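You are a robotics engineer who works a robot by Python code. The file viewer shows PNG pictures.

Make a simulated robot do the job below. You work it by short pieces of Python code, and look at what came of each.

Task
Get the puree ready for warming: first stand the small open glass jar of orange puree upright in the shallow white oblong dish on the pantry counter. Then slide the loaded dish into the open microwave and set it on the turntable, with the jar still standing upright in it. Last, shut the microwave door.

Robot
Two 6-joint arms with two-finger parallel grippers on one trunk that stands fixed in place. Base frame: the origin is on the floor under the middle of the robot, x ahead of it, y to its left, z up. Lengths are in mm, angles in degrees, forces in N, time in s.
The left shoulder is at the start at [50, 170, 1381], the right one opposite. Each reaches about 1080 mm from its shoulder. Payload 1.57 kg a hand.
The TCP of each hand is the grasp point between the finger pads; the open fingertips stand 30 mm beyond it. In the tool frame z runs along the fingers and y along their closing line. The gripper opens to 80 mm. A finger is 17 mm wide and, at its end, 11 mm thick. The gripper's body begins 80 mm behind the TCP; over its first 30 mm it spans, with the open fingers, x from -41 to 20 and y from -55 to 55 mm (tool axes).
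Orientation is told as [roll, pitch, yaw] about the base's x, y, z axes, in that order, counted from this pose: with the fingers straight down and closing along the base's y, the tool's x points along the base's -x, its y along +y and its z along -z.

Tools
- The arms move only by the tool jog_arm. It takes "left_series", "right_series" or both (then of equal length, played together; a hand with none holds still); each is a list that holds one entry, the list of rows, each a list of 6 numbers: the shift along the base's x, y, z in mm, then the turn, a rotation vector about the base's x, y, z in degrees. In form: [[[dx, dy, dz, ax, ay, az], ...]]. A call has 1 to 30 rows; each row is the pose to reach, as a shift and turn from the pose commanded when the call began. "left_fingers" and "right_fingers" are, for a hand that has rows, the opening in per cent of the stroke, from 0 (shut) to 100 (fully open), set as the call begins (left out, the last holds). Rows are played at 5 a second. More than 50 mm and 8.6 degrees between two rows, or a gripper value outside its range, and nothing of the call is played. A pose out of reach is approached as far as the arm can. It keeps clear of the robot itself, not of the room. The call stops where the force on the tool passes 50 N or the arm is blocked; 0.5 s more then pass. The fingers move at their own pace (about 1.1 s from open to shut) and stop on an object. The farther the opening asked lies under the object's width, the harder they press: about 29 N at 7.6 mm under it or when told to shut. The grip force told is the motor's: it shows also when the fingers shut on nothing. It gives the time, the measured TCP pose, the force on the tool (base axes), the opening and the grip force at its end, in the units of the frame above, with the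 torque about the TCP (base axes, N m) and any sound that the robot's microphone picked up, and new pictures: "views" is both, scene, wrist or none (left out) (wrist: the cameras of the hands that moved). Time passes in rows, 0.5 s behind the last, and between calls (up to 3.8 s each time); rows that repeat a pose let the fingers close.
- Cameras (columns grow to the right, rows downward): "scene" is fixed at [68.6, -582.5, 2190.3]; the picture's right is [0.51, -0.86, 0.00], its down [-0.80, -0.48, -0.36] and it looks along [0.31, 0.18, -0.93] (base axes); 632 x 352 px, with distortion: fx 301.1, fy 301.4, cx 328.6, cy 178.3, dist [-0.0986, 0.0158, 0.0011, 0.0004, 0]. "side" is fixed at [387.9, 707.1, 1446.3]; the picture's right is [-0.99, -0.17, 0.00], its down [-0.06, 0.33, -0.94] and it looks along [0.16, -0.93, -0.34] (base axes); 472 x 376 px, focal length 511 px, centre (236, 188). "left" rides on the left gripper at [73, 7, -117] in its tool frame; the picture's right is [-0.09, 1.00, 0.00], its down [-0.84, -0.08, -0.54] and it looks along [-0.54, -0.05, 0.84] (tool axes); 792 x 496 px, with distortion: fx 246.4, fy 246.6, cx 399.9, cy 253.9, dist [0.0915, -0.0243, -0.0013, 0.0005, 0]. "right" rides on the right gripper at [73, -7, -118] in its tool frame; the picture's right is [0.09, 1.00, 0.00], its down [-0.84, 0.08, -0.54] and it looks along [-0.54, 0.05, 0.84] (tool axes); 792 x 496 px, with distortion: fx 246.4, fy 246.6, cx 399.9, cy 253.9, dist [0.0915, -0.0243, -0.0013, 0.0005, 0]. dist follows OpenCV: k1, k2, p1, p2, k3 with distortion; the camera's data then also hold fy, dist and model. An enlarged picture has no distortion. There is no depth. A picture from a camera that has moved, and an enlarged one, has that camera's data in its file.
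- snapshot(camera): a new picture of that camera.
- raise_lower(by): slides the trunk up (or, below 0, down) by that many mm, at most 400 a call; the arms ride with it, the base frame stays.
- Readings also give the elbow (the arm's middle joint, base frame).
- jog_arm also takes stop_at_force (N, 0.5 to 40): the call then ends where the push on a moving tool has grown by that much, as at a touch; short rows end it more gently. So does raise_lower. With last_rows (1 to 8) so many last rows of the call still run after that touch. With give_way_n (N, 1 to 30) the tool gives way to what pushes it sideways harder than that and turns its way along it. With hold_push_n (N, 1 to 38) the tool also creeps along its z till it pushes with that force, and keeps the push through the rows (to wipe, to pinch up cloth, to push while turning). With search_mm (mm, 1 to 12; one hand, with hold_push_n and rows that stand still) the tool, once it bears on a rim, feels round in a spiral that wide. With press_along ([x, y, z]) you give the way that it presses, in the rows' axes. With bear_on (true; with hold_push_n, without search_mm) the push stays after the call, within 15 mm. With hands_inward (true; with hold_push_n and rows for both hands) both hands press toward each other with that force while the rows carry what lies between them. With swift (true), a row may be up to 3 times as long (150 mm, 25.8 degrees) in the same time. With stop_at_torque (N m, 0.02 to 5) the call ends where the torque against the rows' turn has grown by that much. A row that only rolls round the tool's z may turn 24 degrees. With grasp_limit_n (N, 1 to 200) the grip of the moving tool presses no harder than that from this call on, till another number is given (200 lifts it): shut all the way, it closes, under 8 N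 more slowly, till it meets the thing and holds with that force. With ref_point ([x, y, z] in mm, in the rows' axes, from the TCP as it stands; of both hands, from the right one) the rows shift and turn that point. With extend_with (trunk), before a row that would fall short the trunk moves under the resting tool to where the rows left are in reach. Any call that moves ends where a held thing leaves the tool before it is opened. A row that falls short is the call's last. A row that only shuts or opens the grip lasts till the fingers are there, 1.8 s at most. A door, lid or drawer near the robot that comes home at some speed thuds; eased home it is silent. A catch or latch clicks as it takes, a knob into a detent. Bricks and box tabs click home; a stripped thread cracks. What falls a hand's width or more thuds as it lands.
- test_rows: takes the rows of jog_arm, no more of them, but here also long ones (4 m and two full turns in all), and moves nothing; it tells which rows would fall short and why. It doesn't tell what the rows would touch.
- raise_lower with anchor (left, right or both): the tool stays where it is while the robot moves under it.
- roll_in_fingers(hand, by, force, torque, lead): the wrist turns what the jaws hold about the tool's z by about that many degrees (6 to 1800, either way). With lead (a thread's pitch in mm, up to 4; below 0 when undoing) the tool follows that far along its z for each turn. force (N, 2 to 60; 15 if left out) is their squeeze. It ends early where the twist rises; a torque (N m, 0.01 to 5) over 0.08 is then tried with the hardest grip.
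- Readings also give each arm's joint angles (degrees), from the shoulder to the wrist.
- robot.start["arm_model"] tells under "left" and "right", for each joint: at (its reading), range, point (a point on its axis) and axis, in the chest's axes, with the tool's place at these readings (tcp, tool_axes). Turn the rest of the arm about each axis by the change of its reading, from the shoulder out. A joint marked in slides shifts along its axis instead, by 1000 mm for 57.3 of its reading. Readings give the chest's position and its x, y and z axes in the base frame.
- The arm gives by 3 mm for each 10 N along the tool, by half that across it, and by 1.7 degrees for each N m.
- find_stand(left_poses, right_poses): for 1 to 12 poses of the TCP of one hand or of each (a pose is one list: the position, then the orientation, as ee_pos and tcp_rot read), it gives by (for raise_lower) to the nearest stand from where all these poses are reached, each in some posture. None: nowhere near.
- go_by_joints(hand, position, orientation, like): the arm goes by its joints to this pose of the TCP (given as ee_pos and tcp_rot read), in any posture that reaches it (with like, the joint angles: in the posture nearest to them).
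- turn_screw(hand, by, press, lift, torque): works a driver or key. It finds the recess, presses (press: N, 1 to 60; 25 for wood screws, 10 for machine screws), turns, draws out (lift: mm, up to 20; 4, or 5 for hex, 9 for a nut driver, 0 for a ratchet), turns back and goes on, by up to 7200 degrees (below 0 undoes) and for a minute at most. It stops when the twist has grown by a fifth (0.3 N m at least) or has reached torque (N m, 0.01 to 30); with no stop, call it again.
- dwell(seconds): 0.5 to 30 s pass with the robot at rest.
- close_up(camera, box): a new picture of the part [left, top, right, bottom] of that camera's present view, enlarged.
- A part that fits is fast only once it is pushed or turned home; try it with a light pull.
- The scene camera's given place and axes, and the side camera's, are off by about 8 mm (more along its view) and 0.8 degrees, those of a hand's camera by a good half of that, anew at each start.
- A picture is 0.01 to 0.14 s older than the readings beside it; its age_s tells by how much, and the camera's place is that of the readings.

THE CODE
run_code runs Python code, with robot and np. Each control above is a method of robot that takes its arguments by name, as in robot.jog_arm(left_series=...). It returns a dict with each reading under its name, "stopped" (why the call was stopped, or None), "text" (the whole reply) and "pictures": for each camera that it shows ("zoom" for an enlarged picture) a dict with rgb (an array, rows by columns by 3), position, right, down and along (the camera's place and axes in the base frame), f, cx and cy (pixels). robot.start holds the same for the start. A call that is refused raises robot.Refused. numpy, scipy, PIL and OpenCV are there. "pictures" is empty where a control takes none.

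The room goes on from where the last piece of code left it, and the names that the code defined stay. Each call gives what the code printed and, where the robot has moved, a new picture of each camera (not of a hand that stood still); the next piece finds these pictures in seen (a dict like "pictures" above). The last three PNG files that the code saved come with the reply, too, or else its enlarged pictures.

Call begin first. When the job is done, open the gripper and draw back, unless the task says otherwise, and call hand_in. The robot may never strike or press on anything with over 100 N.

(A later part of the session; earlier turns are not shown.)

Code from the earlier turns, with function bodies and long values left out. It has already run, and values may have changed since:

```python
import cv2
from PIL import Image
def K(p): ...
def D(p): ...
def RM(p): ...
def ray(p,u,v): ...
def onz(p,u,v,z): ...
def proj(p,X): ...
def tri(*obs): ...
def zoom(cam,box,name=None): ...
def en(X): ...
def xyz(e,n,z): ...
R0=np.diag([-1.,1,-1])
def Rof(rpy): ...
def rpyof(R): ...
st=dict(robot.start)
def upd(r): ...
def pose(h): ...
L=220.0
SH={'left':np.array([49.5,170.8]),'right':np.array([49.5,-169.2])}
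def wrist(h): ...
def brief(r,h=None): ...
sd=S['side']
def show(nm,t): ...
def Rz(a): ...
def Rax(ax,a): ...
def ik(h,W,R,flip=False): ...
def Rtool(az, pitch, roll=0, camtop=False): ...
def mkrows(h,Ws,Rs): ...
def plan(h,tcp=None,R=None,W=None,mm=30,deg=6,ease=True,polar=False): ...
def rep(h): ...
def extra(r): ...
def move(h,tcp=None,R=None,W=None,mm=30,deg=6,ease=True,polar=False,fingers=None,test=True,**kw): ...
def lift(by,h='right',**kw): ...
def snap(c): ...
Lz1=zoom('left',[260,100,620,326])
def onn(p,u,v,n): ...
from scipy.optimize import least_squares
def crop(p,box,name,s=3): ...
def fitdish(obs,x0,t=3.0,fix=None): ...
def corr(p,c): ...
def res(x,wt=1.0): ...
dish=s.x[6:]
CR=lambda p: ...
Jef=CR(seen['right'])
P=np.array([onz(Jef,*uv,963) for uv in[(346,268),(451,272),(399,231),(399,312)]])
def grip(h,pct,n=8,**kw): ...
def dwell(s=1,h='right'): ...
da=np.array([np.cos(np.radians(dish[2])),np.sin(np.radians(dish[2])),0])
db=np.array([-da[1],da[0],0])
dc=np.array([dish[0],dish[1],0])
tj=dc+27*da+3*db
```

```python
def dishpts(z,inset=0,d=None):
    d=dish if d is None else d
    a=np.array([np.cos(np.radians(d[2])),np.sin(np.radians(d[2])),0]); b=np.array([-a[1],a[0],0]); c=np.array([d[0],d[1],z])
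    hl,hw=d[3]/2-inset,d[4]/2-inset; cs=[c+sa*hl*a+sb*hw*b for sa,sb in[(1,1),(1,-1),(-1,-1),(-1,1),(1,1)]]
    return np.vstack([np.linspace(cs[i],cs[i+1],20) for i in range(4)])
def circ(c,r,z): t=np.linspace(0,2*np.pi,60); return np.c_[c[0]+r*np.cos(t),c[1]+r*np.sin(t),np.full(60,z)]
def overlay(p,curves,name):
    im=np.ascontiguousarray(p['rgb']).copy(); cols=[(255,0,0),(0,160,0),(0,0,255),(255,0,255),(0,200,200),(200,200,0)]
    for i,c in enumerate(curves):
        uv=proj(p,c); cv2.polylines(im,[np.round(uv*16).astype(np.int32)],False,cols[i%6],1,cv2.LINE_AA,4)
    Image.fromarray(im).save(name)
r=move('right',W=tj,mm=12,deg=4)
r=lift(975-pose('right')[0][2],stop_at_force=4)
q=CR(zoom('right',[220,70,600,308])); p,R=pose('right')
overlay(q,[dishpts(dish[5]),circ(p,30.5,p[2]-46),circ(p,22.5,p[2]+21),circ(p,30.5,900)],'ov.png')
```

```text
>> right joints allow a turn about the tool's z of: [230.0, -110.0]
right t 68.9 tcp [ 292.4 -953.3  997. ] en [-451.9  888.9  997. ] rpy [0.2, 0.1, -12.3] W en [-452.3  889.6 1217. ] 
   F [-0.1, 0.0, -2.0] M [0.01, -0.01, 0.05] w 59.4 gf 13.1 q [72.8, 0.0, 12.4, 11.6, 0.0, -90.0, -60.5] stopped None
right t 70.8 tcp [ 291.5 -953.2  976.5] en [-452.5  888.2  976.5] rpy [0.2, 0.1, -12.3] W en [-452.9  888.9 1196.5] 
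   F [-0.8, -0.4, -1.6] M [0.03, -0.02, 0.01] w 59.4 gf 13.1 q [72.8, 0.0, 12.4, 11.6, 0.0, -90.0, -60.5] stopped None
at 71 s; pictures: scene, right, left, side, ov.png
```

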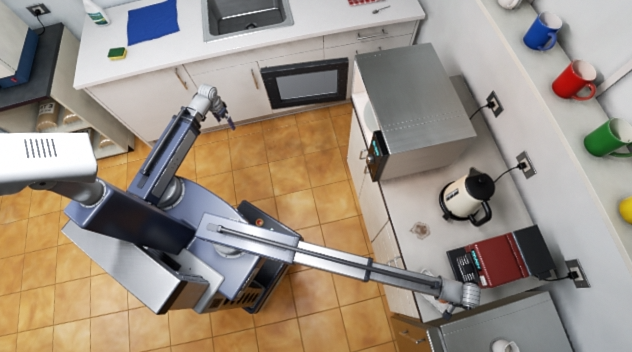

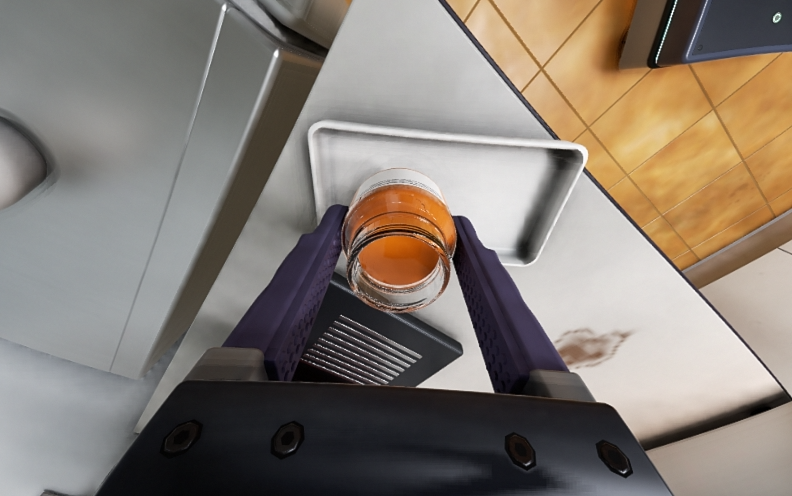

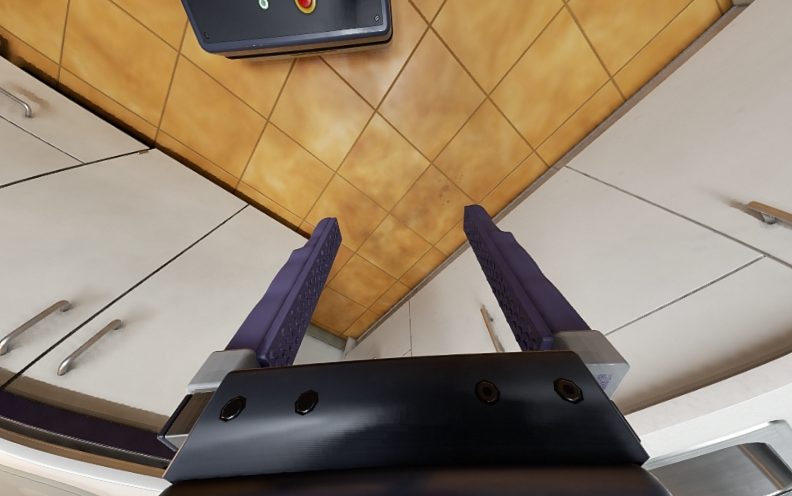

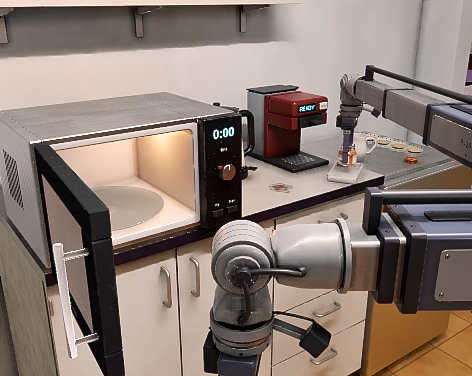

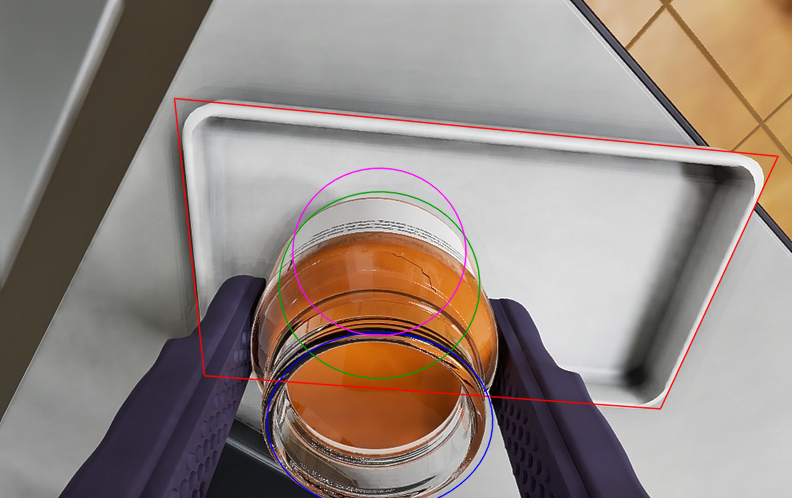

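```python
r=lift(953-pose('right')[0][2],stop_at_force=3)
for i in range(8):
    r=lift(-1.5,stop_at_force=2)
    r=dwell(0.6)
    if st['right_ft_force'][2]>-0.3: break
```

```text
right t 73.0 tcp [ 291.6 -953.4  952.3] en [-452.5  888.4  952.3] rpy [0.2, 0.1, -12.3] W en [-453.   889.1 1172.3] 
   F [0.1, 0.7, -2.6] M [-0.01, -0.05, 0.0] w 59.4 gf 13.0 q [72.8, 0.0, 12.4, 11.6, 0.0, -90.0, -60.5] stopped None
right t 73.8 tcp [ 291.7 -951.9  950.8] en [-451.4  887.4  950.8] rpy [0.2, 0.1, -12.3] W en [-451.8  888.1 1170.8] 
   F [0.7, 0.7, -2.2] M [0.0, 0.0, 0.02] w 59.4 gf 13.1 q [72.8, 0.0, 12.4, 11.6, 0.0, -90.0, -60.5] stopped None
right t 74.4 tcp [ 291.7 -951.9  950.8] en [-451.4  887.4  950.8] rpy [0.2, 0.1, -12.3] W en [-451.8  888.1 1170.8] 
   F [-0.2, -0.5, -1.6] M [0.02, 0.0, 0.0] w 59.4 gf 12.9 q [72.8, 0.0, 12.4, 11.6, 0.0, -90.0, -60.5] stopped None
right t 75.0 tcp [ 292.2 -953.6  947.7] en [-452.2  888.9  947.7] rpy [0.2, 0.1, -12.3] W en [-452.7  889.7 1167.7] 
   F [-0.3, 0.1, -1.5] M [-0.01, -0.01, -0.01] w 59.4 gf 13.1 q [72.8, 0.0, 12.4, 11.6, 0.0, -90.0, -60.4] stopped None
right t 75.6 tcp [ 292.4 -953.6  947.8] en [-452.1  889.1  947.8] rpy [0.2, 0.1, -12.3] W en [-452.5  889.8 1167.8] 
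   F [0.1, -0.1, -1.2] M [0.01, 0.01, -0.02] w 59.4 gf 13.0 q [72.8, 0.0, 12.4, 11.6, 0.0, -90.0, -60.4] stopped None
right t 76.4 tcp [ 291.1 -952.3  947.8] en [-452.1  887.2  947.8] rpy [0.2, 0.1, -12.3] W en [-452.5  888.  1167.8] 
   F [0.2, 0.4, -1.3] M [0.03, -0.02, 0.0] w 59.4 gf 13.2 q [72.8, 0.0, 12.4, 11.6, 0.0, -90.0, -60.5] stopped None
right t 77.0 tcp [ 291.1 -952.3  947.8] en [-452.1  887.2  947.8] rpy [0.2, 0.1, -12.3] W en [-452.5  888.  1167.8] 
   F [-0.1, -0.3, -2.2] M [-0.04, 0.01, -0.02] w 59.4 gf 13.6 q [72.8, 0.0, 12.4, 11.6, 0.0, -90.0, -60.5] stopped None
  >> stopped: the force on the tool changed by as much as was asked; the commanded pose is now the measured one
right t 78.0 tcp [ 292.5 -952.4  947.3] en [-451.2  888.3  947.3] rpy [0.2, 0.1, -12.3] W en [-451.6  889.  1167.3] 
   F [0.1, 0.1, -2.2] M [-0.01, -0.02, 0.01] w 59.4 gf 13.1 q [72.8, 0.0, 12.4, 11.6, -0.1, -90.0, -60.4] stopped the force on the tool changed by as much as was asked; the commanded pose is now the measured one
right t 78.6 tcp [ 292.8 -953.   946.6] en [-451.4  888.9  946.6] rpy [0.2, 0.1, -12.3] W en [-451.8  889.7 1166.6] 
   F [-0.6, 0.1, -2.3] M [-0.01, -0.03, 0.01] w 59.4 gf 13.5 q [72.8, 0.0, 12.4, 11.6, 0.0, -90.0, -60.5] stopped None
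  >> stopped: the force on the tool changed by as much as was asked; the commanded pose is now the measured one
right t 79.5 tcp [ 292.9 -952.7  946.4] en [-451.1  888.8  946.4] rpy [0.2, 0.1, -12.3] W en [-451.5  889.5 1166.4] 
   F [-0.3, 0.5, -0.7] M [0.0, 0.03, 0.0] w 59.4 gf 12.9 q [72.8, 0.0, 12.4, 11.6, -0.1, -90.0, -60.5] stopped the force on the tool changed by as much as was asked; the commanded pose is now the measured one
right t 80.1 tcp [ 293.  -952.5  946.4] en [-450.9  888.7  946.4] rpy [0.2, 0.1, -12.3] W en [-451.3  889.5 1166.4] 
   F [-0.8, 0.0, -1.7] M [-0.03, 0.01, 0.0] w 59.4 gf 13.5 q [72.8, 0.0, 12.4, 11.6, -0.1, -90.0, -60.5] stopped None
  >> stopped: the force on the tool changed by as much as was asked; the commanded pose is now the measured one
right t 81.1 tcp [ 290.4 -952.5  946.9] en [-452.8  886.9  946.9] rpy [0.2, 0.1, -12.3] W en [-453.2  887.6 1166.9] 
   F [0.2, 0.0, -2.1] M [-0.01, 0.03, 0.03] w 59.4 gf 13.0 q [72.8, 0.0, 12.4, 11.6, -0.1, -90.0, -60.4] stopped the force on the tool changed by as much as was asked; the commanded pose is now the measured one
right t 81.7 tcp [ 290.3 -952.5  947. ] en [-452.8  886.8  947. ] rpy [0.2, 0.1, -12.3] W en [-453.3  887.6 1167. ] 
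   F [0.0, 0.7, -1.6] M [-0.03, 0.02, 0.02] w 59.4 gf 13.7 q [72.8, 0.0, 12.4, 11.6, 0.0, -90.0, -60.4] stopped None
  >> stopped: the force on the tool changed by as much as was asked; the commanded pose is now the measured one
right t 82.6 tcp [ 290.5 -952.2  947. ] en [-452.5  886.8  947. ] rpy [0.2, 0.1, -12.3] W en [-452.9  887.5 1167. ] 
   F [0.5, 0.6, -0.8] M [0.0, -0.01, -0.01] w 59.4 gf 13.4 q [72.8, 0.0, 12.4, 11.6, 0.0, -90.0, -60.4] stopped the force on the tool changed by as much as was asked; the commanded pose is now the measured one
right t 83.2 tcp [ 290.1 -952.4  946.9] en [-452.9  886.6  946.9] rpy [0.2, 0.1, -12.3] W en [-453.3  887.4 1166.9] 
   F [-0.3, 0.1, -3.0] M [0.03, -0.03, -0.03] w 59.4 gf 12.6 q [72.8, 0.0, 12.4, 11.6, -0.1, -90.0, -60.5] stopped None
  >> stopped: the force on the tool changed by as much as was asked; the commanded pose is now the measured one
right t 84.1 tcp [ 290.2 -952.1  947. ] en [-452.6  886.5  947. ] rpy [0.2, 0.1, -12.3] W en [-453.1  887.2 1167. ] 
   F [0.8, 1.0, -1.8] M [0.03, -0.02, 0.03] w 59.4 gf 13.5 q [72.8, 0.0, 12.4, 11.6, -0.1, -90.0, -60.4] stopped the force on the tool changed by as much as was asked; the commanded pose is now the measured one
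right t 84.7 tcp [ 290.2 -952.1  947. ] en [-452.6  886.5  947. ] rpy [0.2, 0.1, -12.3] W en [-453.1  887.2 1167. ] 
   F [0.4, -0.4, -2.4] M [0.0, -0.02, -0.03] w 59.4 gf 13.1 q [72.8, 0.0, 12.4, 11.6, 0.0, -90.0, -60.4] stopped None
at 85 s; pictures: scene, right, left, side
```

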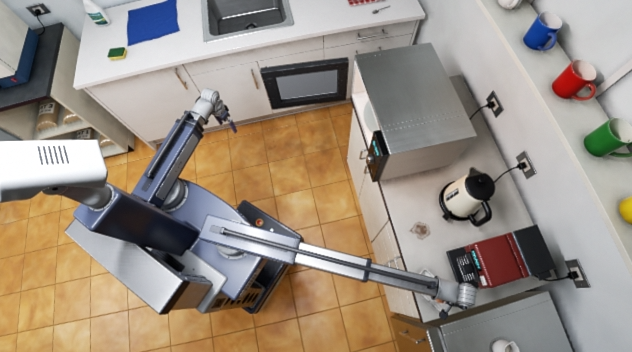

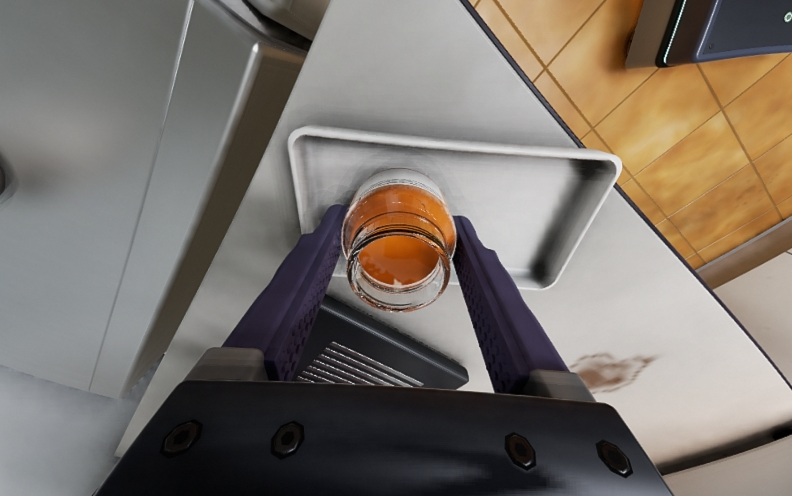

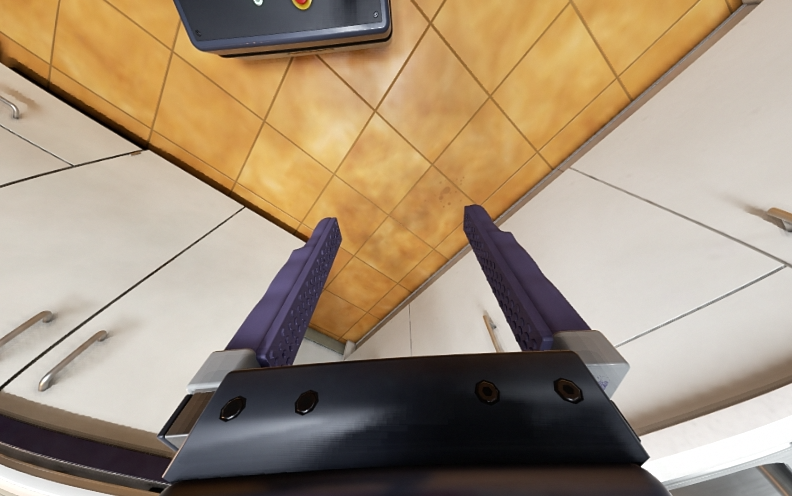

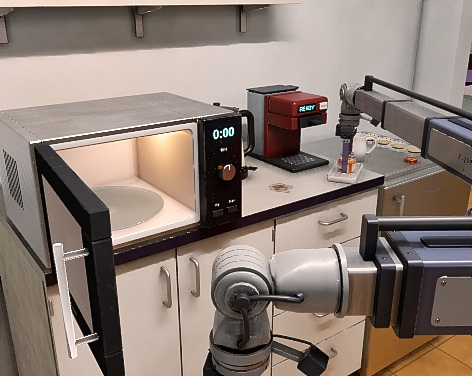

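```python
r=lift(-1.0)
r=dwell(1.5)
```

```text
right t 85.5 tcp [ 290.1 -952.   946.7] en [-452.6  886.3  946.7] rpy [0.1, 0.0, -12.3] W en [-453.   886.5 1166.7] 
   F [1.8, -0.5, 4.6] M [0.03, -0.01, -0.03] w 59.4 gf 12.7 q [72.8, 0.0, 12.4, 11.6, 0.0, -90.0, -60.5] stopped None
right t 87.0 tcp [ 291.1 -952.   946.8] en [-451.9  887.   946.8] rpy [0.1, 0.0, -12.3] W en [-452.2  887.2 1166.8] 
   F [-0.2, -0.7, 6.5] M [-0.02, 0.03, 0.0] w 59.4 gf 13.2 q [72.8, 0.0, 12.4, 11.6, 0.0, -90.0, -60.5] stopped None
at 87 s; pictures: scene, side
```

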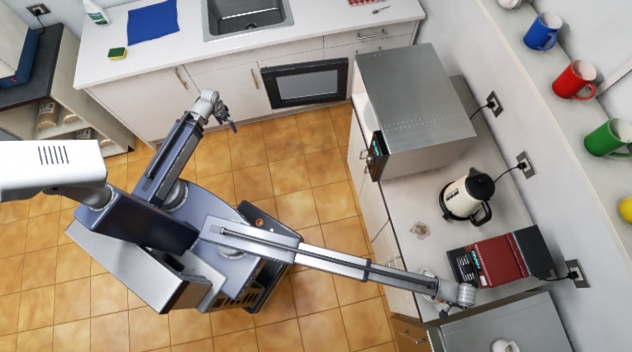

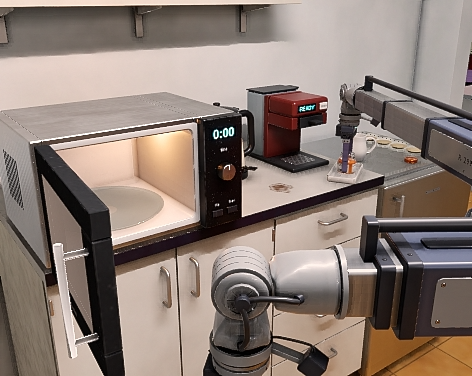

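```python
r=grip('right',92,n=5)
r=lift(75,stop_at_force=5)
Da=CR(zoom('right',[240,70,580,283]))
overlay(Da,[dishpts(dish[5]),circ([291,-952],22.5,967.3)],'ov.png')
```

```text
>> right joints allow a turn about the tool's z of: [230.0, -110.0]
right t 89.4 tcp [ 291.2 -951.6  946.8] en [-451.6  886.8  946.8] rpy [0.2, 0.1, -12.3] W en [-452.   887.6 1166.8] 
   F [-0.2, 0.6, 0.4] M [0.04, -0.04, -0.01] w 73.8 gf 0.0 q [72.8, 0.0, 12.4, 11.6, 0.0, -90.1, -60.5] stopped None
right t 94.6 tcp [ 291.2 -953.1 1020.3] en [-452.6  887.9 1020.3] rpy [0.2, 0.1, -12.3] W en [-453.   888.6 1240.3] 
   F [-0.2, -0.4, -0.1] M [-0.04, -0.03, -0.04] w 73.8 gf 0.0 q [72.8, 0.0, 12.3, 11.6, 0.0, -90.1, -60.5] stopped None
at 95 s; pictures: scene, right, left, side, ov.png
```

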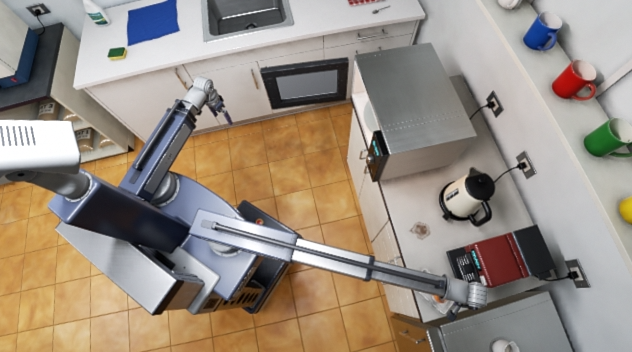

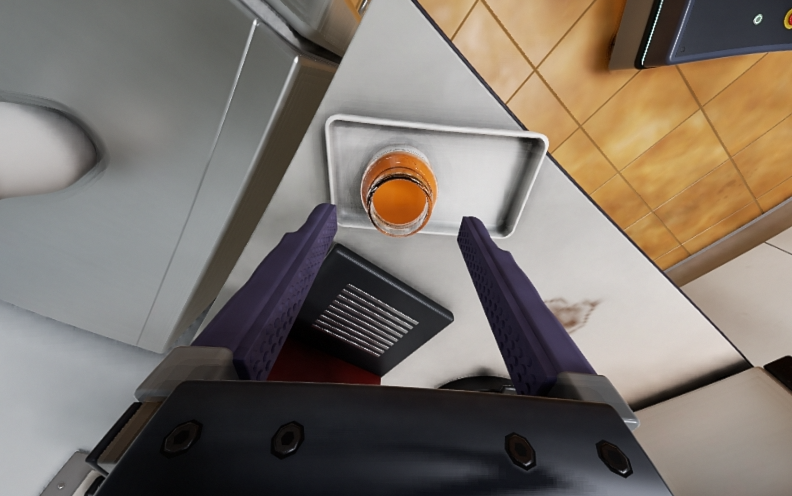

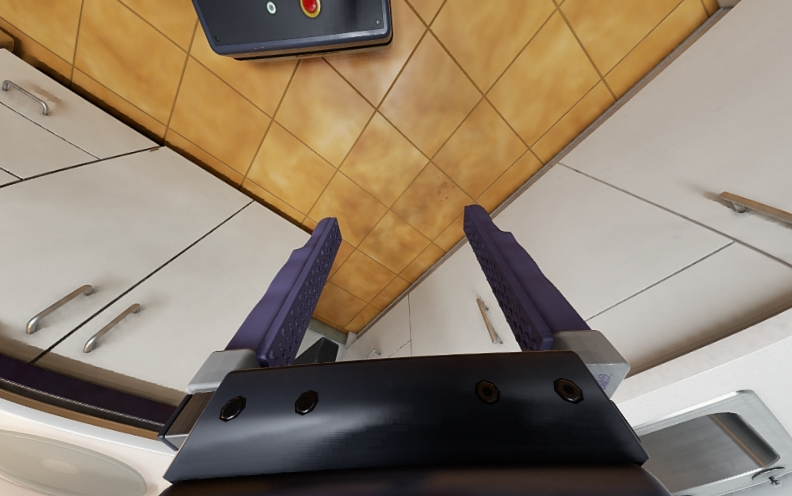

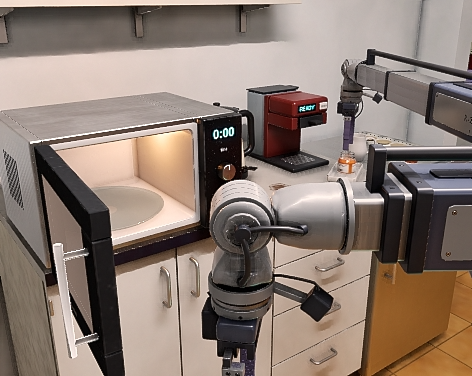

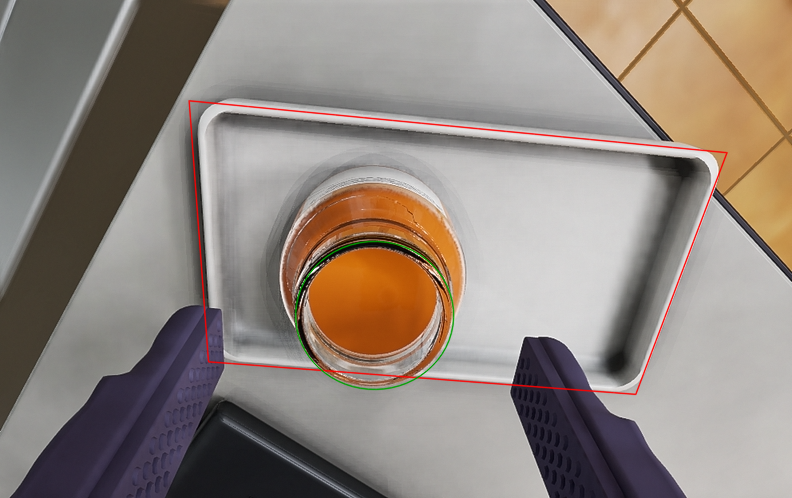

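```python
PIT=30
def Rpsi(psi,pit=None,roll=0): return Rtool(-46+psi,PIT if pit is None else pit,roll,True)
def Wpol(r_,phi): a=np.radians(-46+phi); return np.r_[SH['right']+r_*np.array([np.cos(a),np.sin(a)]),0]
Rg=Rtool(dish[2],PIT,0,True); tg=dc-29*da-42.8*db; Wg=tg-L*Rg[:,2]
print('grasp',tg,en(Wg),ik('right',Wg,Rg))
for nm,W,R in [('B',Wpol(420,-5),Rpsi(-60)),('C',Wpol(410,35),Rpsi(-55)),('D',Wpol(430,60),Rpsi(-35)),('E',xyz(322,400,0),Rpsi(0)),('F',xyz(322,713,0),Rpsi(0))]:
    print(nm,en(W),ik('right',W,R))
Wt=xyz(-300,520,0)
for pit in(90,70,50,30): print(pit,ik('right',Wt,Rtool(dish[2],pit,0,True)))
r=lift(40)
r=move('right',W=xyz(-400,800,0))
r=move('right',W=Wt,R=Rtool(dish[2],90,0,True))
r=move('right',W=Wt,R=Rtool(dish[2],PIT,0,True))
```

```text
grasp [ 259.1 -890.7    0. ] [-274.1  714.7  110. ] [  65.   590.7  -46.3  -46.4 -123.4]
B [-118.5  574.5    0. ] [  51.   420.   -54.8  -60.2 -109.3]
C [153.2 492.    0. ] [ 11. 410. -60. -90. -90.]
D [290.5 371.1   0. ] [-14.  430.  -59.9 -94.3 -87.5]
E [322. 400.   0.] [ -12.9  471.9  -56.   -63.4 -106.8]
F [322. 713.   0.] [  10.   688.   -45.5  -45.5 -124.6]
90 [  76.9  424.2    0.   -90.  -154.8]
70 [  76.9  424.2   -8.8  -72.  -153.4]
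50 [  76.9  424.2  -19.7  -54.4 -148.4]
30 [  76.9  424.2  -36.4  -38.4 -136.7]
right t 95.8 tcp [ 291.1 -952.3 1061.5] en [-452.1  887.2 1061.5] rpy [0.2, 0.1, -12.3] W en [-452.5  888.  1281.5] 
   F [-0.2, 0.3, 0.3] M [-0.01, 0.0, 0.01] w 73.8 gf 0.0 q [72.8, 0.0, 12.4, 11.6, 0.0, -90.1, -60.5] stopped None
  >> right joints allow a turn about the tool's z of: [230.0, -110.0]
right t 97.3 tcp [ 268.9 -852.  1060.9] en [-398.4  799.7 1060.9] rpy [0.1, 0.0, -12.3] W en [-398.7  799.9 1280.9] 
   F [-0.1, -1.0, 0.2] M [-0.01, 0.0, 0.01] w 73.8 gf 0.1 q [72.2, 0.0, 9.4, 8.7, 0.0, -90.0, -59.8] stopped None
  >> right joints allow a turn about the tool's z of: [320.0, -10.0]
right t 102.2 tcp [ 145.4 -583.4 1061.6] en [-300.7  520.7 1061.6] rpy [-0.2, -0.1, 77.6] W en [-301.4  520.2 1281.6] 
   F [0.7, -0.1, -0.3] M [0.03, 0.01, 0.01] w 73.8 gf 0.1 q [77.0, 0.0, 1.0, 0.3, 0.1, -90.0, -154.7] stopped None
  >> right joints allow a turn about the tool's z of: [310.0, -30.0]
right t 106.0 tcp [ 104.2 -767.7 1172.1] en [-458.3  624.6 1172.1] rpy [0.4, 60.1, 78.0] W en [-299.4  519.2 1281.8] 
   F [-0.3, 0.8, 0.0] M [0.03, 0.01, -0.01] w 73.8 gf 0.0 q [76.8, 0.0, 0.9, 0.3, -37.0, -38.5, -136.3] stopped None
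at 106 s; pictures: scene, right, left, side
```

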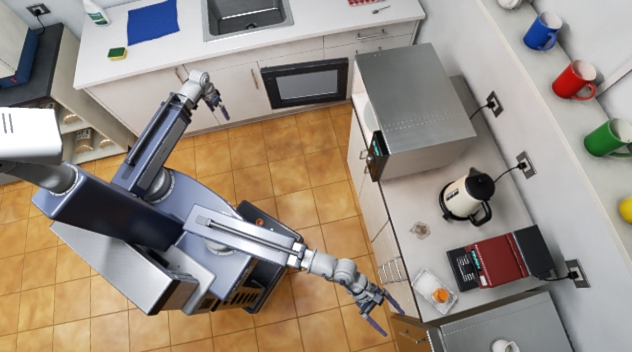

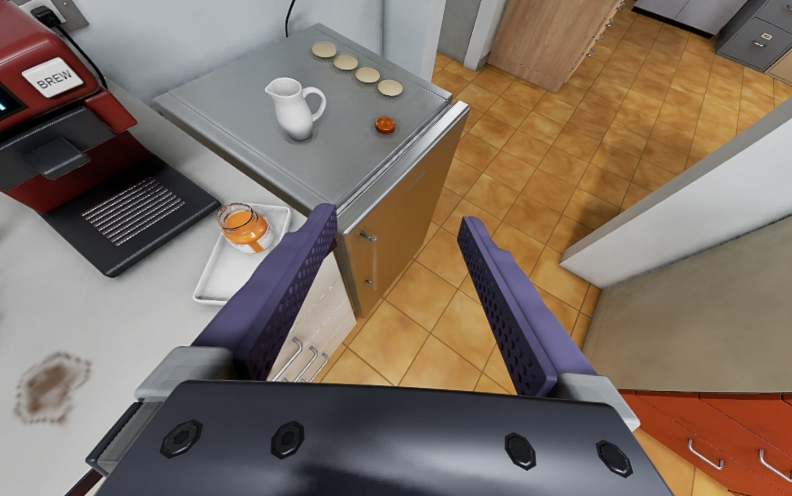

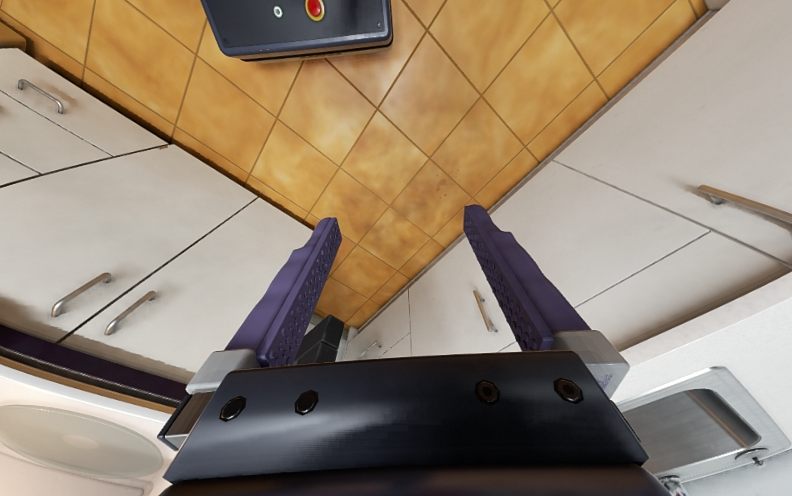

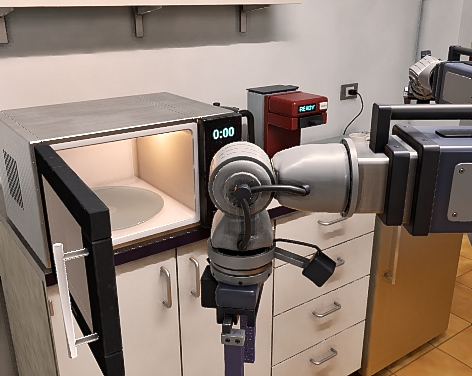

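```python
r=lift(1110-wrist('right')[2])
r=move('right',W=Wpol(420,-5),R=Rpsi(-60),polar=True,fingers=100)
r=move('right',W=Wpol(412,35),R=Rpsi(-55),polar=True)
Ma=CR(snap('right'))
r=move('right',W=Wpol(430,60),R=Rpsi(-35),polar=True)
Mb=CR(snap('right'))
r=move('right',W=xyz(322,400,0),R=Rpsi(0))
Mc=CR(zoom('right',[180,0,620,276]))
Image.fromarray(Ma['rgb']).save('Ma.png');Image.fromarray(Mb['rgb']).save('Mb.png');Image.fromarray(Mc['rgb']).save('Mc.png')
```

```text
right t 108.5 tcp [ 103.6 -768.6 1000.3] en [-459.4  624.9 1000.3] rpy [0.4, 60.1, 78.1] W en [-300.6  519.2 1110. ] 
   F [-0.6, 0.2, -0.1] M [0.0, 0.01, 0.0] w 73.8 gf 0.1 q [76.8, 0.0, 1.0, 0.3, -37.0, -38.5, -136.3] stopped None
  >> right joints allow a turn about the tool's z of: [280.0, -60.0]
right t 111.6 tcp [ 262.  -678.7  999.6] en [-283.   670.2  999.6] rpy [0.2, 60.0, 74.3] W en [-118.1  574.8 1109.6] 
   F [-0.2, -0.3, 0.6] M [0.03, 0.0, 0.0] w 79.6 gf 0.1 q [50.8, 0.0, 0.8, 0.2, -54.8, -60.2, -109.4] stopped None
  >> right joints allow a turn about the tool's z of: [260.0, -80.0]
right t 115.3 tcp [ 418.9 -433.2  999.9] en [  0.4 602.6 999.9] rpy [-0.1, 60.0, 79.0] W en [ 156.3  493.  1109.9] 
   F [-1.7, 0.0, -0.7] M [-0.02, -0.01, 0.0] w 79.6 gf 0.0 q [10.7, 0.0, 0.6, 0.1, -60.0, -90.3, -89.8] stopped None
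  >> right joints allow a turn about the tool's z of: [260.0, -80.0]
right t 118.6 tcp [ 496.  -255.  1000.4] en [ 179.7  528.  1000.4] rpy [0.2, 60.0, 99.0] W en [ 289.6  372.4 1110.4] 
   F [0.9, 0.4, -0.7] M [0.01, -0.01, 0.0] w 79.6 gf 0.0 q [-13.9, 0.0, 1.1, 0.6, -59.9, -94.5, -87.5] stopped None
  >> right joints allow a turn about the tool's z of: [280.0, -60.0]
right t 120.9 tcp [ 642.5 -201.1  998.9] en [322.5 591.  998.9] rpy [-0.2, 59.8, 133.7] W en [ 322.7  400.8 1109.6] 
   F [0.6, -0.1, -0.6] M [0.0, -0.02, 0.0] w 79.6 gf 0.1 q [-12.9, 0.0, 2.3, 1.9, -55.8, -63.4, -106.8] stopped None
at 121 s; pictures: scene, right, left, side, Ma.png, Mb.png, Mc.png
```

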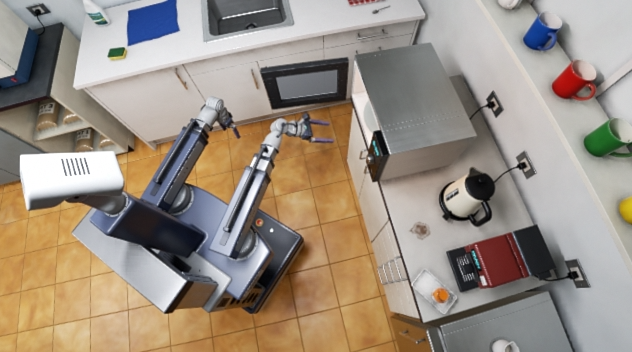

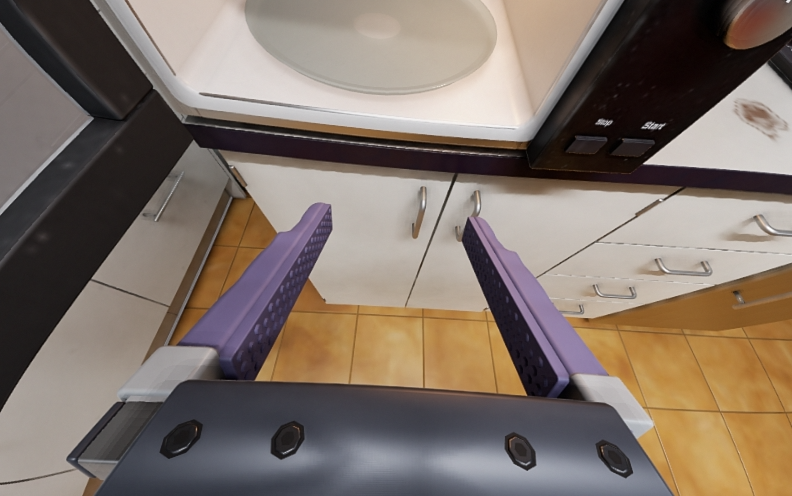

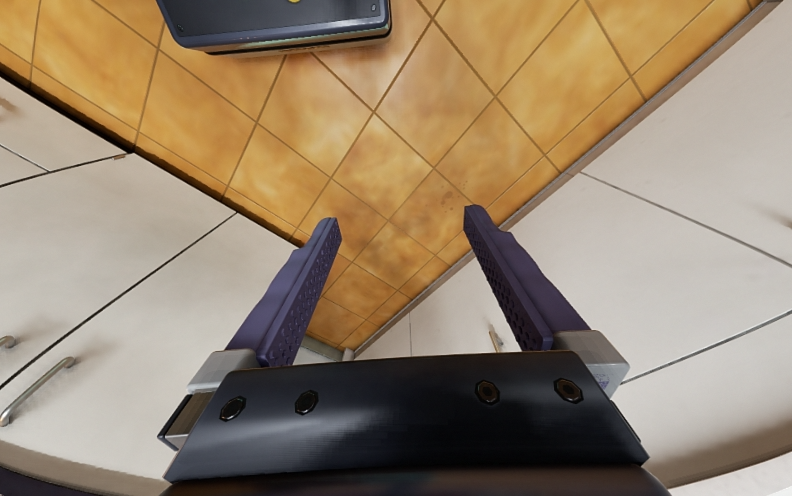

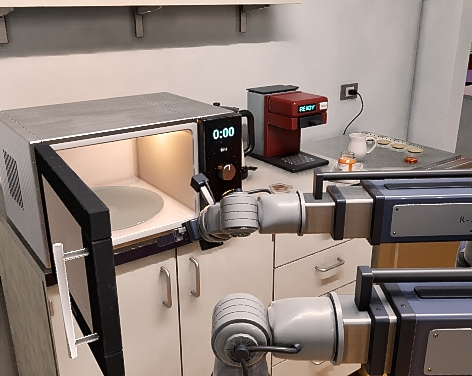

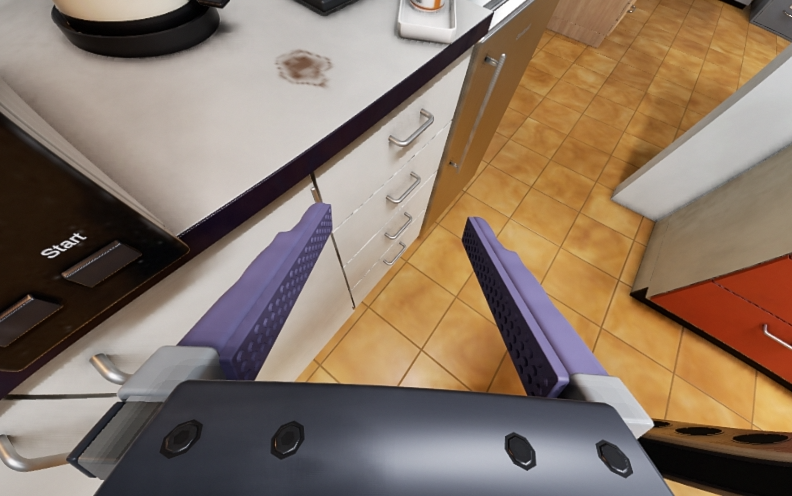

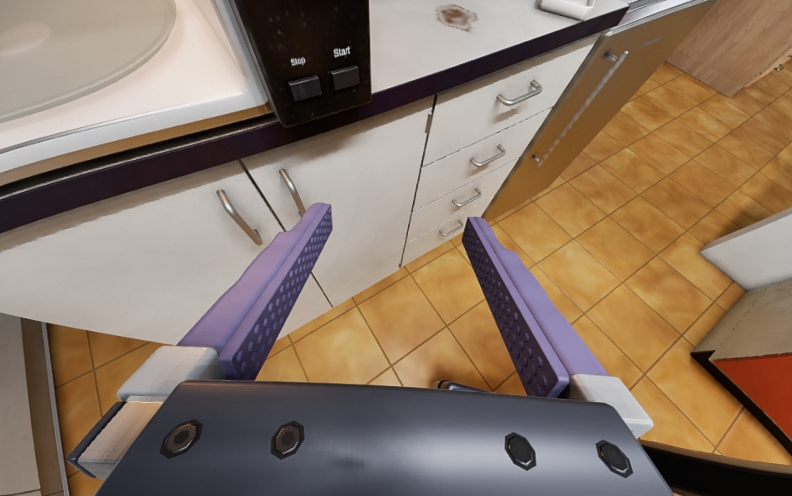

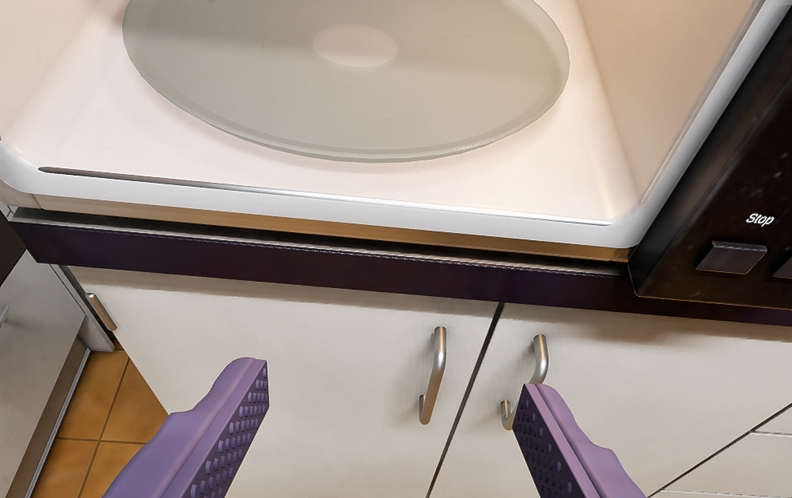

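```python
Mcf=CR(seen['right'])
r=move('right',W=xyz(340,530,0),R=Rpsi(0))
Md=CR(zoom('right',[130,0,670,338]))
r=move('right',W=xyz(340,440,0),R=Rpsi(0))
r=move('right',W=xyz(340,440,0),R=Rpsi(0,pit=-5))
Me=CR(snap('right'))
Image.fromarray(Md['rgb']).save('Md.png')
```

```text
>> right joints allow a turn about the tool's z of: [0.0, 0.0]
right t 122.9 tcp [ 743.9 -282.7  999.1] en [338.7 720.1 999.1] rpy [-0.2, 59.9, 133.8] W en [ 338.6  529.8 1109.4] 
   F [0.4, 0.4, -1.1] M [0.02, -0.01, 0.0] w 79.6 gf 0.0 q [-2.6, 0.0, 4.8, 4.4, -52.3, -55.0, -113.7] stopped None
  >> right joints allow a turn about the tool's z of: [280.0, -60.0]
right t 124.2 tcp [ 682.5 -217.4 1001.9] en [ 339.9  630.5 1001.9] rpy [-0.3, 60.2, 133.7] W en [ 339.8  439.6 1111.2] 
   F [-0.1, -0.5, -0.5] M [-0.01, 0.0, 0.02] w 79.6 gf 0.1 q [-10.3, 0.0, 3.3, 2.9, -55.5, -61.2, -108.2] stopped None
  >> right joints allow a turn about the tool's z of: [260.0, -80.0]
right t 126.5 tcp [ 703.3 -237.8 1128.7] en [ 340.7  659.6 1128.7] rpy [177.2, 85.1, -48.9] W en [ 341.1  440.4 1109.9] 
   F [0.7, 0.1, -0.1] M [0.0, 0.0, -0.03] w 79.6 gf 0.1 q [-10.2, 0.0, 3.3, 2.9, -95.9, -56.4, -86.9] stopped None
at 127 s; pictures: scene, right, side, Md.png
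```

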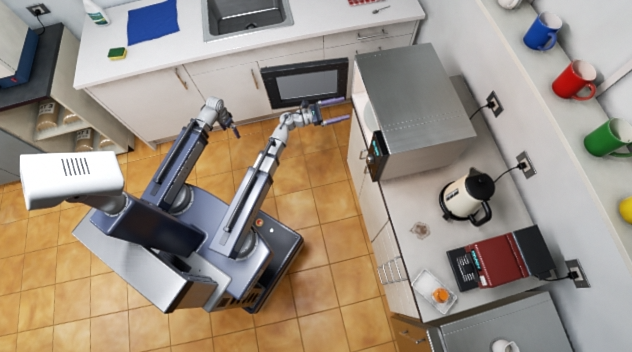

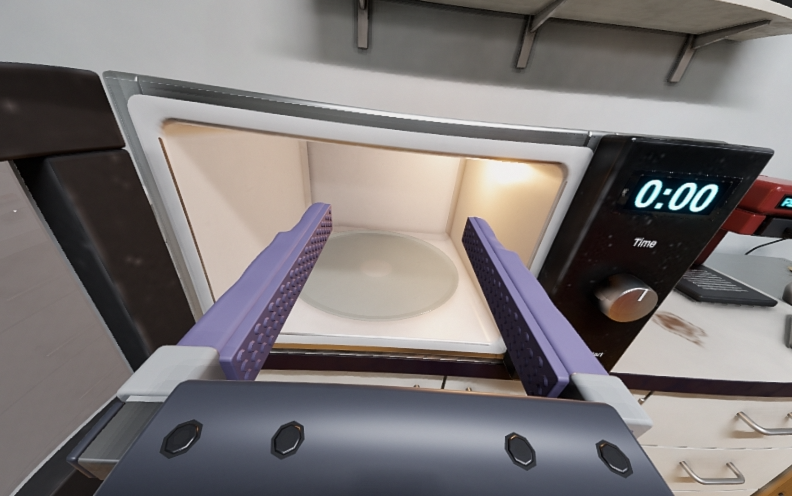

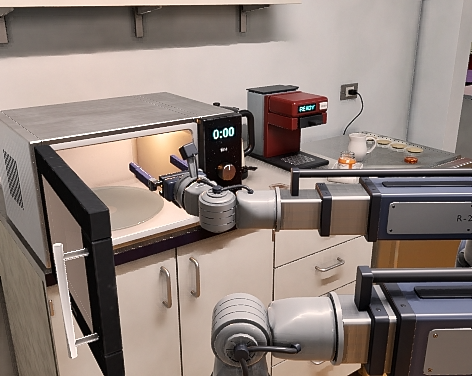

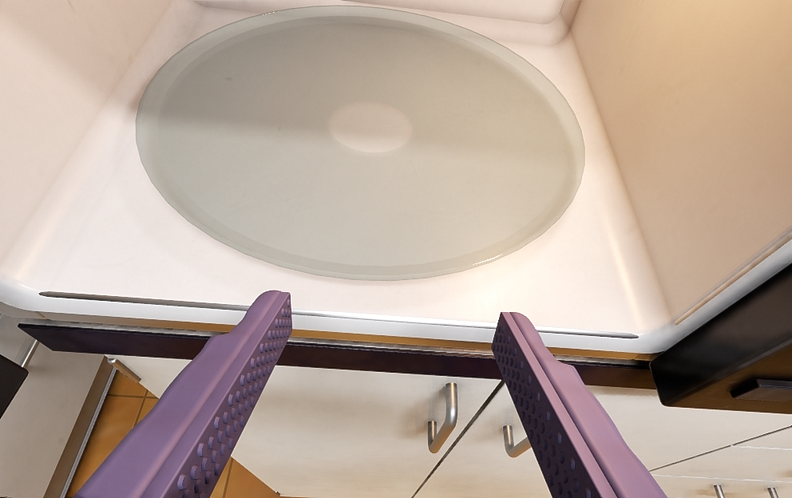

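```python
show('gap left',tri((Mc,39,169),(Md,39,293)))
show('gap right',tri((Mc,606,223),(Md,638,337),(Me,490,341)))
show('hub',tri((Mc,354,46),(Md,371,127),(Me,377,269)))
show('counter left corner',tri((Mc,9,219),(Md,18,325)))
tt=[(Mc,123,30),(Mc,150,82),(Mc,250,142),(Mc,370,162),(Mc,480,146),(Mc,545,110),(Mc,570,60),(Md,136,125),(Md,160,196),(Md,260,260),(Md,380,280),(Md,500,257),(Md,570,205),(Md,585,155),(Md,540,70),(Md,440,20),(Md,320,6),(Md,200,37),(Me,458,275),(Me,375,320),(Me,380,230)]
def rs(x): return [np.linalg.norm(onz(p,u,v,x[2])[:2]-x[:2])-x[3] for p,u,v in tt]
s=least_squares(rs,[910,-417,945,145]); TT=s.x; print('turntable',TT,en(TT[:3]),s.fun)
for n0 in (770,775):
    print(n0,[en(onn(Me,u,v,n0)) for u,v in[(180,119),(370,143),(550,162),(161,138),(214,303),(563,180),(530,268)]])
show('panel bottom left',tri((Mc,637,296),(Md,661,405),(Mb,284,128)))
show('panel bottom right',tri((Ma,188,251),(Mb,371,101),(Mcf,632,172)))
show('knob',tri((Mcf,765,18),(Me,631,303)))
show('door top hinge end',tri((Me,101,73),(Lz1,738,421)))
Sz2=zoom('side',[120,120,300,263])
```

```text
gap left [ 914.2 -197.4  939.1] en [520.5 777.  939.1] res [0.6 0.6]
gap right [ 689.2 -421.2  938.8] en [203.2 781.7 938.8] res [2.4 1.9 3.9]
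hub [ 917.7 -426.6  939. ] en [363.8 944.3 939. ] res [0.1 0.3 0.2]
counter left corner [ 940.7 -171.2  904.8] en [557.8 776.7 904.8] res [0.2 0.2]
turntable [ 922.5 -430.7  948.6  154. ] [364.4 950.7 948.6] [-1.6 -3.6  0.1  2.   0.3 -0.9  0.2  0.3  1.5  1.4  1.4  1.2  1.6  0.4 -0.6 -3.  -1.1  0.9 -2.6 -3.1  5.1]
770 [array([ 508.6,  770. , 1167.6]), array([ 367.2,  770. , 1167.8]), array([ 217.7,  770. , 1165.4]), array([ 526.8,  770. , 1152.7]), array([529.9, 770. , 989.6]), array([ 201.2,  770. , 1152.1]), array([ 197.9,  770. , 1063.8])]
775 [array([ 512.2,  775. , 1167.2]), array([ 367.7,  775. , 1167.4]), array([ 214.8,  775. , 1164.9]), array([ 530.9,  775. , 1151.9]), array([534. , 775. , 985.1]), array([ 198. ,  775. , 1151.3]), array([ 194.6,  775. , 1061. ])]
panel bottom left [ 650.3 -417.1  912.7] en [178.1 751.8 912.7] res [0.5 1.1 1.3]
panel bottom right [ 573.9 -494.7  913.6] en [ 69.1 754.5 913.6] res [1.6 0.7 0.9]
knob [ 595.4 -467.8 1044.4] en [ 103.3  750.1 1044.4] res [0.4 0.4]
door top hinge end [ 885.4 -165.7 1188.4] en [ 521.8  734.2 1188.4] res [2.7 2.7]
at 127 s; pictures: 137_zoom.png
```

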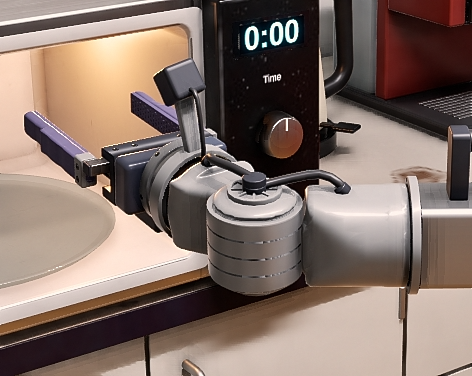

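```python
import os,glob
print(sorted(os.listdir('.'))[:60])
def ony(p,u,v,y):
    o,d=ray(p,u,v); return o+d*(y-o[1])/d[1]
T0=np.array([458,243.8,1160.1])
for nm,uv,yo in [('tip',(235,341),45),('cam low',(326,193),20),('cam front',(306,177),20),('cam top',(326,155),0),('cam back',(343,167),0),('cable',(320,148),0),('wrist c',(243,80),45),('wrist front',(208,80),0),('flange',(205,155),0),('flange',(276,155),0)]:
    X=ony(sd,*uv,243.8+yo); t=R0.T@(X-T0); print(nm,t,'height at 30deg',t[0]*np.cos(np.radians(30))-t[2]*0.5,'back',-t[2]*np.cos(np.radians(30))-t[0]*0.5)
r=move('right',W=xyz(322,400,0),R=Rpsi(0))
```

```text
['.link', '.mark', '.new', '.shown', 'La.png', 'Ma.png', 'Mb.png', 'Mc.png', 'Md.png', 'b.png', 'c.png', 'now.json', 'ov.png', 'pics', 'printed.txt']
tip [-2.  45.  28.3] height at 30deg -15.870840225100022 back -23.571743189368878
cam low [  77.9   20.  -124. ] height at 30deg 129.47506363362652 back 68.40257663610133
cam front [  59.2   20.  -138.3] height at 30deg 120.40302642256799 back 90.16722294920217
cam top [  76.1    0.  -154.1] height at 30deg 142.93651443253395 back 95.43956654384837
cam back [  92.3    0.  -143.3] height at 30deg 151.5904616119123 back 77.970210016949
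cable [  70.2    0.  -160.6] height at 30deg 141.08652406374284 back 103.94685600730037
wrist c [   4.9   45.  -227.3] height at 30deg 117.87582190350562 back 194.44912140221814
wrist front [ -34.7    0.  -220.2] height at 30deg 80.1053209098252 back 208.06966605700643
flange [ -39.     0.  -148.5] height at 30deg 40.497041980937944 back 148.1338203140898
flange [  29.7    0.  -151.9] height at 30deg 101.63106085771392 back 116.68684555336245
  >> right joints allow a turn about the tool's z of: [280.0, -60.0]
right t 129.0 tcp [ 642.  -201.7  999.6] en [321.7 591.1 999.6] rpy [0.0, 60.0, 134.2] W en [ 321.   400.5 1109.6] 
   F [-0.3, 0.9, 0.5] M [0.0, 0.0, 0.01] w 79.6 gf 0.0 q [-12.9, 0.0, 2.2, 1.8, -56.0, -63.3, -106.9] stopped None
at 129 s; pictures: scene, right, side
```

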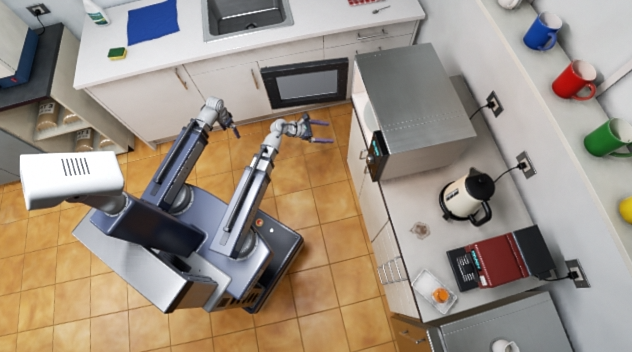

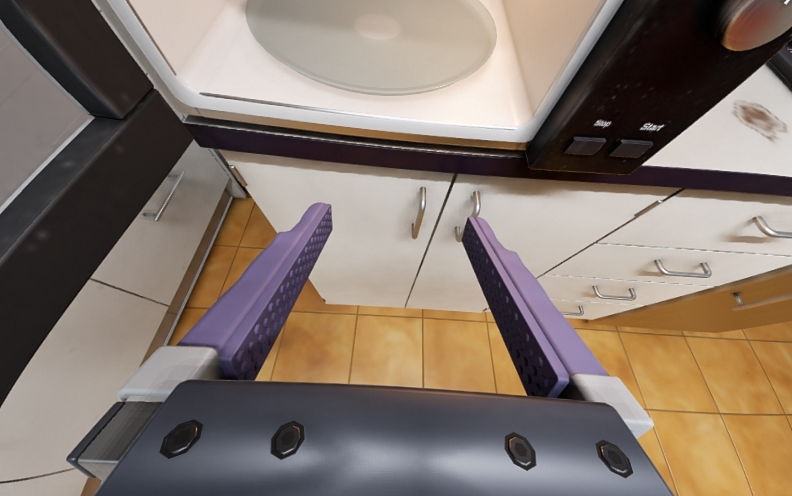

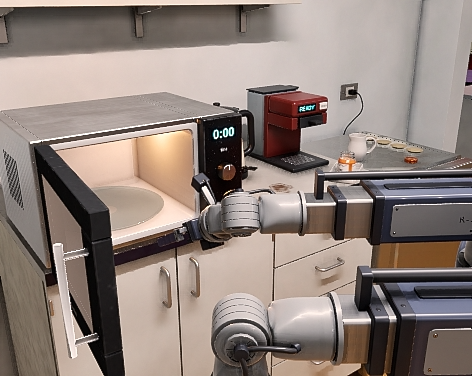

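```python
r=move('right',W=Wpol(430,60),R=Rpsi(-35))
r=move('right',W=Wpol(412,35),R=Rpsi(-55),polar=True)
r=move('right',W=Wpol(420,-5),R=Rpsi(-60),polar=True,fingers=20)
r=move('right',W=Wg-40*da,R=Rg)
r=lift(965-pose('right')[0][2],stop_at_force=5)
r=move('right',W=Wg,R=Rg,mm=12)
Db=CR(zoom('right',[270,90,530,253]))
p,R=pose('right'); w=st['right_gripper_width']
tips=np.array([p+R@np.array([sx*8.5,sy*w/2,30]) for sx,sy in[(1,1),(-1,1),(-1,-1),(1,-1),(1,1)]])
overlay(Db,[dishpts(dish[5]),circ([291,-952],22.5,967.3),tips,tips-[0,0,40],dishpts(dish[5],4.3)],'ov.png')
```

```text
>> right joints allow a turn about the tool's z of: [260.0, -80.0]
right t 131.2 tcp [ 497.4 -251.5 1000.1] en [ 183.1  526.4 1000.1] rpy [-0.3, 60.1, 98.8] W en [ 292.1  369.9 1109.8] 
   F [0.3, 0.0, -1.2] M [0.0, 0.0, -0.02] w 79.6 gf 0.0 q [-14.3, 0.0, 1.0, 0.7, -60.0, -94.4, -87.3] stopped None
  >> right joints allow a turn about the tool's z of: [260.0, -80.0]
right t 134.1 tcp [ 416.7 -436.1 1001.3] en [  -3.2  603.2 1001.3] rpy [0.4, 59.9, 79.4] W en [ 152.8  494.2 1111.6] 
   F [0.8, 0.5, 0.1] M [-0.03, -0.03, -0.02] w 79.6 gf 0.0 q [11.1, 0.0, 0.5, 0.2, -59.9, -90.0, -90.2] stopped None
  >> right joints allow a turn about the tool's z of: [280.0, -60.0]
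right t 137.8 tcp [ 259.4 -679.  1001.2] en [-285.1  668.6 1001.2] rpy [-0.1, 59.9, 74.1] W en [-120.6  572.8 1111.5] 
   F [0.8, -0.6, -1.2] M [0.01, 0.0, 0.0] w 16.2 gf 0.1 q [51.2, 0.0, 0.7, 0.4, -54.7, -60.0, -109.4] stopped None
  >> right joints allow a turn about the tool's z of: [290.0, -50.0]
right t 140.1 tcp [ 269.1 -851.5  998.6] en [-397.9  799.5  998.6] rpy [0.1, 59.9, 77.3] W en [-238.6  695.3 1108.9] 
   F [0.1, -0.6, -0.4] M [0.01, 0.03, 0.02] w 16.2 gf 0.2 q [62.1, 0.0, 4.7, 4.4, -48.4, -48.9, -120.3] stopped None
right t 142.7 tcp [ 268.9 -851.1  965.8] en [-397.8  799.   965.8] rpy [0.2, 60.1, 77.3] W en [-238.   695.  1075.5] 
   F [-0.4, 0.2, -0.3] M [0.0, 0.02, 0.05] w 16.2 gf 0.1 q [62.1, 0.0, 4.7, 4.4, -48.5, -48.9, -120.2] stopped None
  >> right joints allow a turn about the tool's z of: [290.0, -40.0]
right t 144.9 tcp [ 259.1 -890.6  966.9] en [-432.3  820.6  966.9] rpy [0.1, 59.9, 78.4] W en [-275.   713.4 1077.2] 
   F [0.0, 0.1, 0.5] M [0.02, -0.01, -0.02] w 16.2 gf 0.0 q [65.1, 0.0, 5.5, 5.3, -46.0, -46.0, -123.9] stopped None
at 145 s; pictures: scene, right, left, side, ov.png
```

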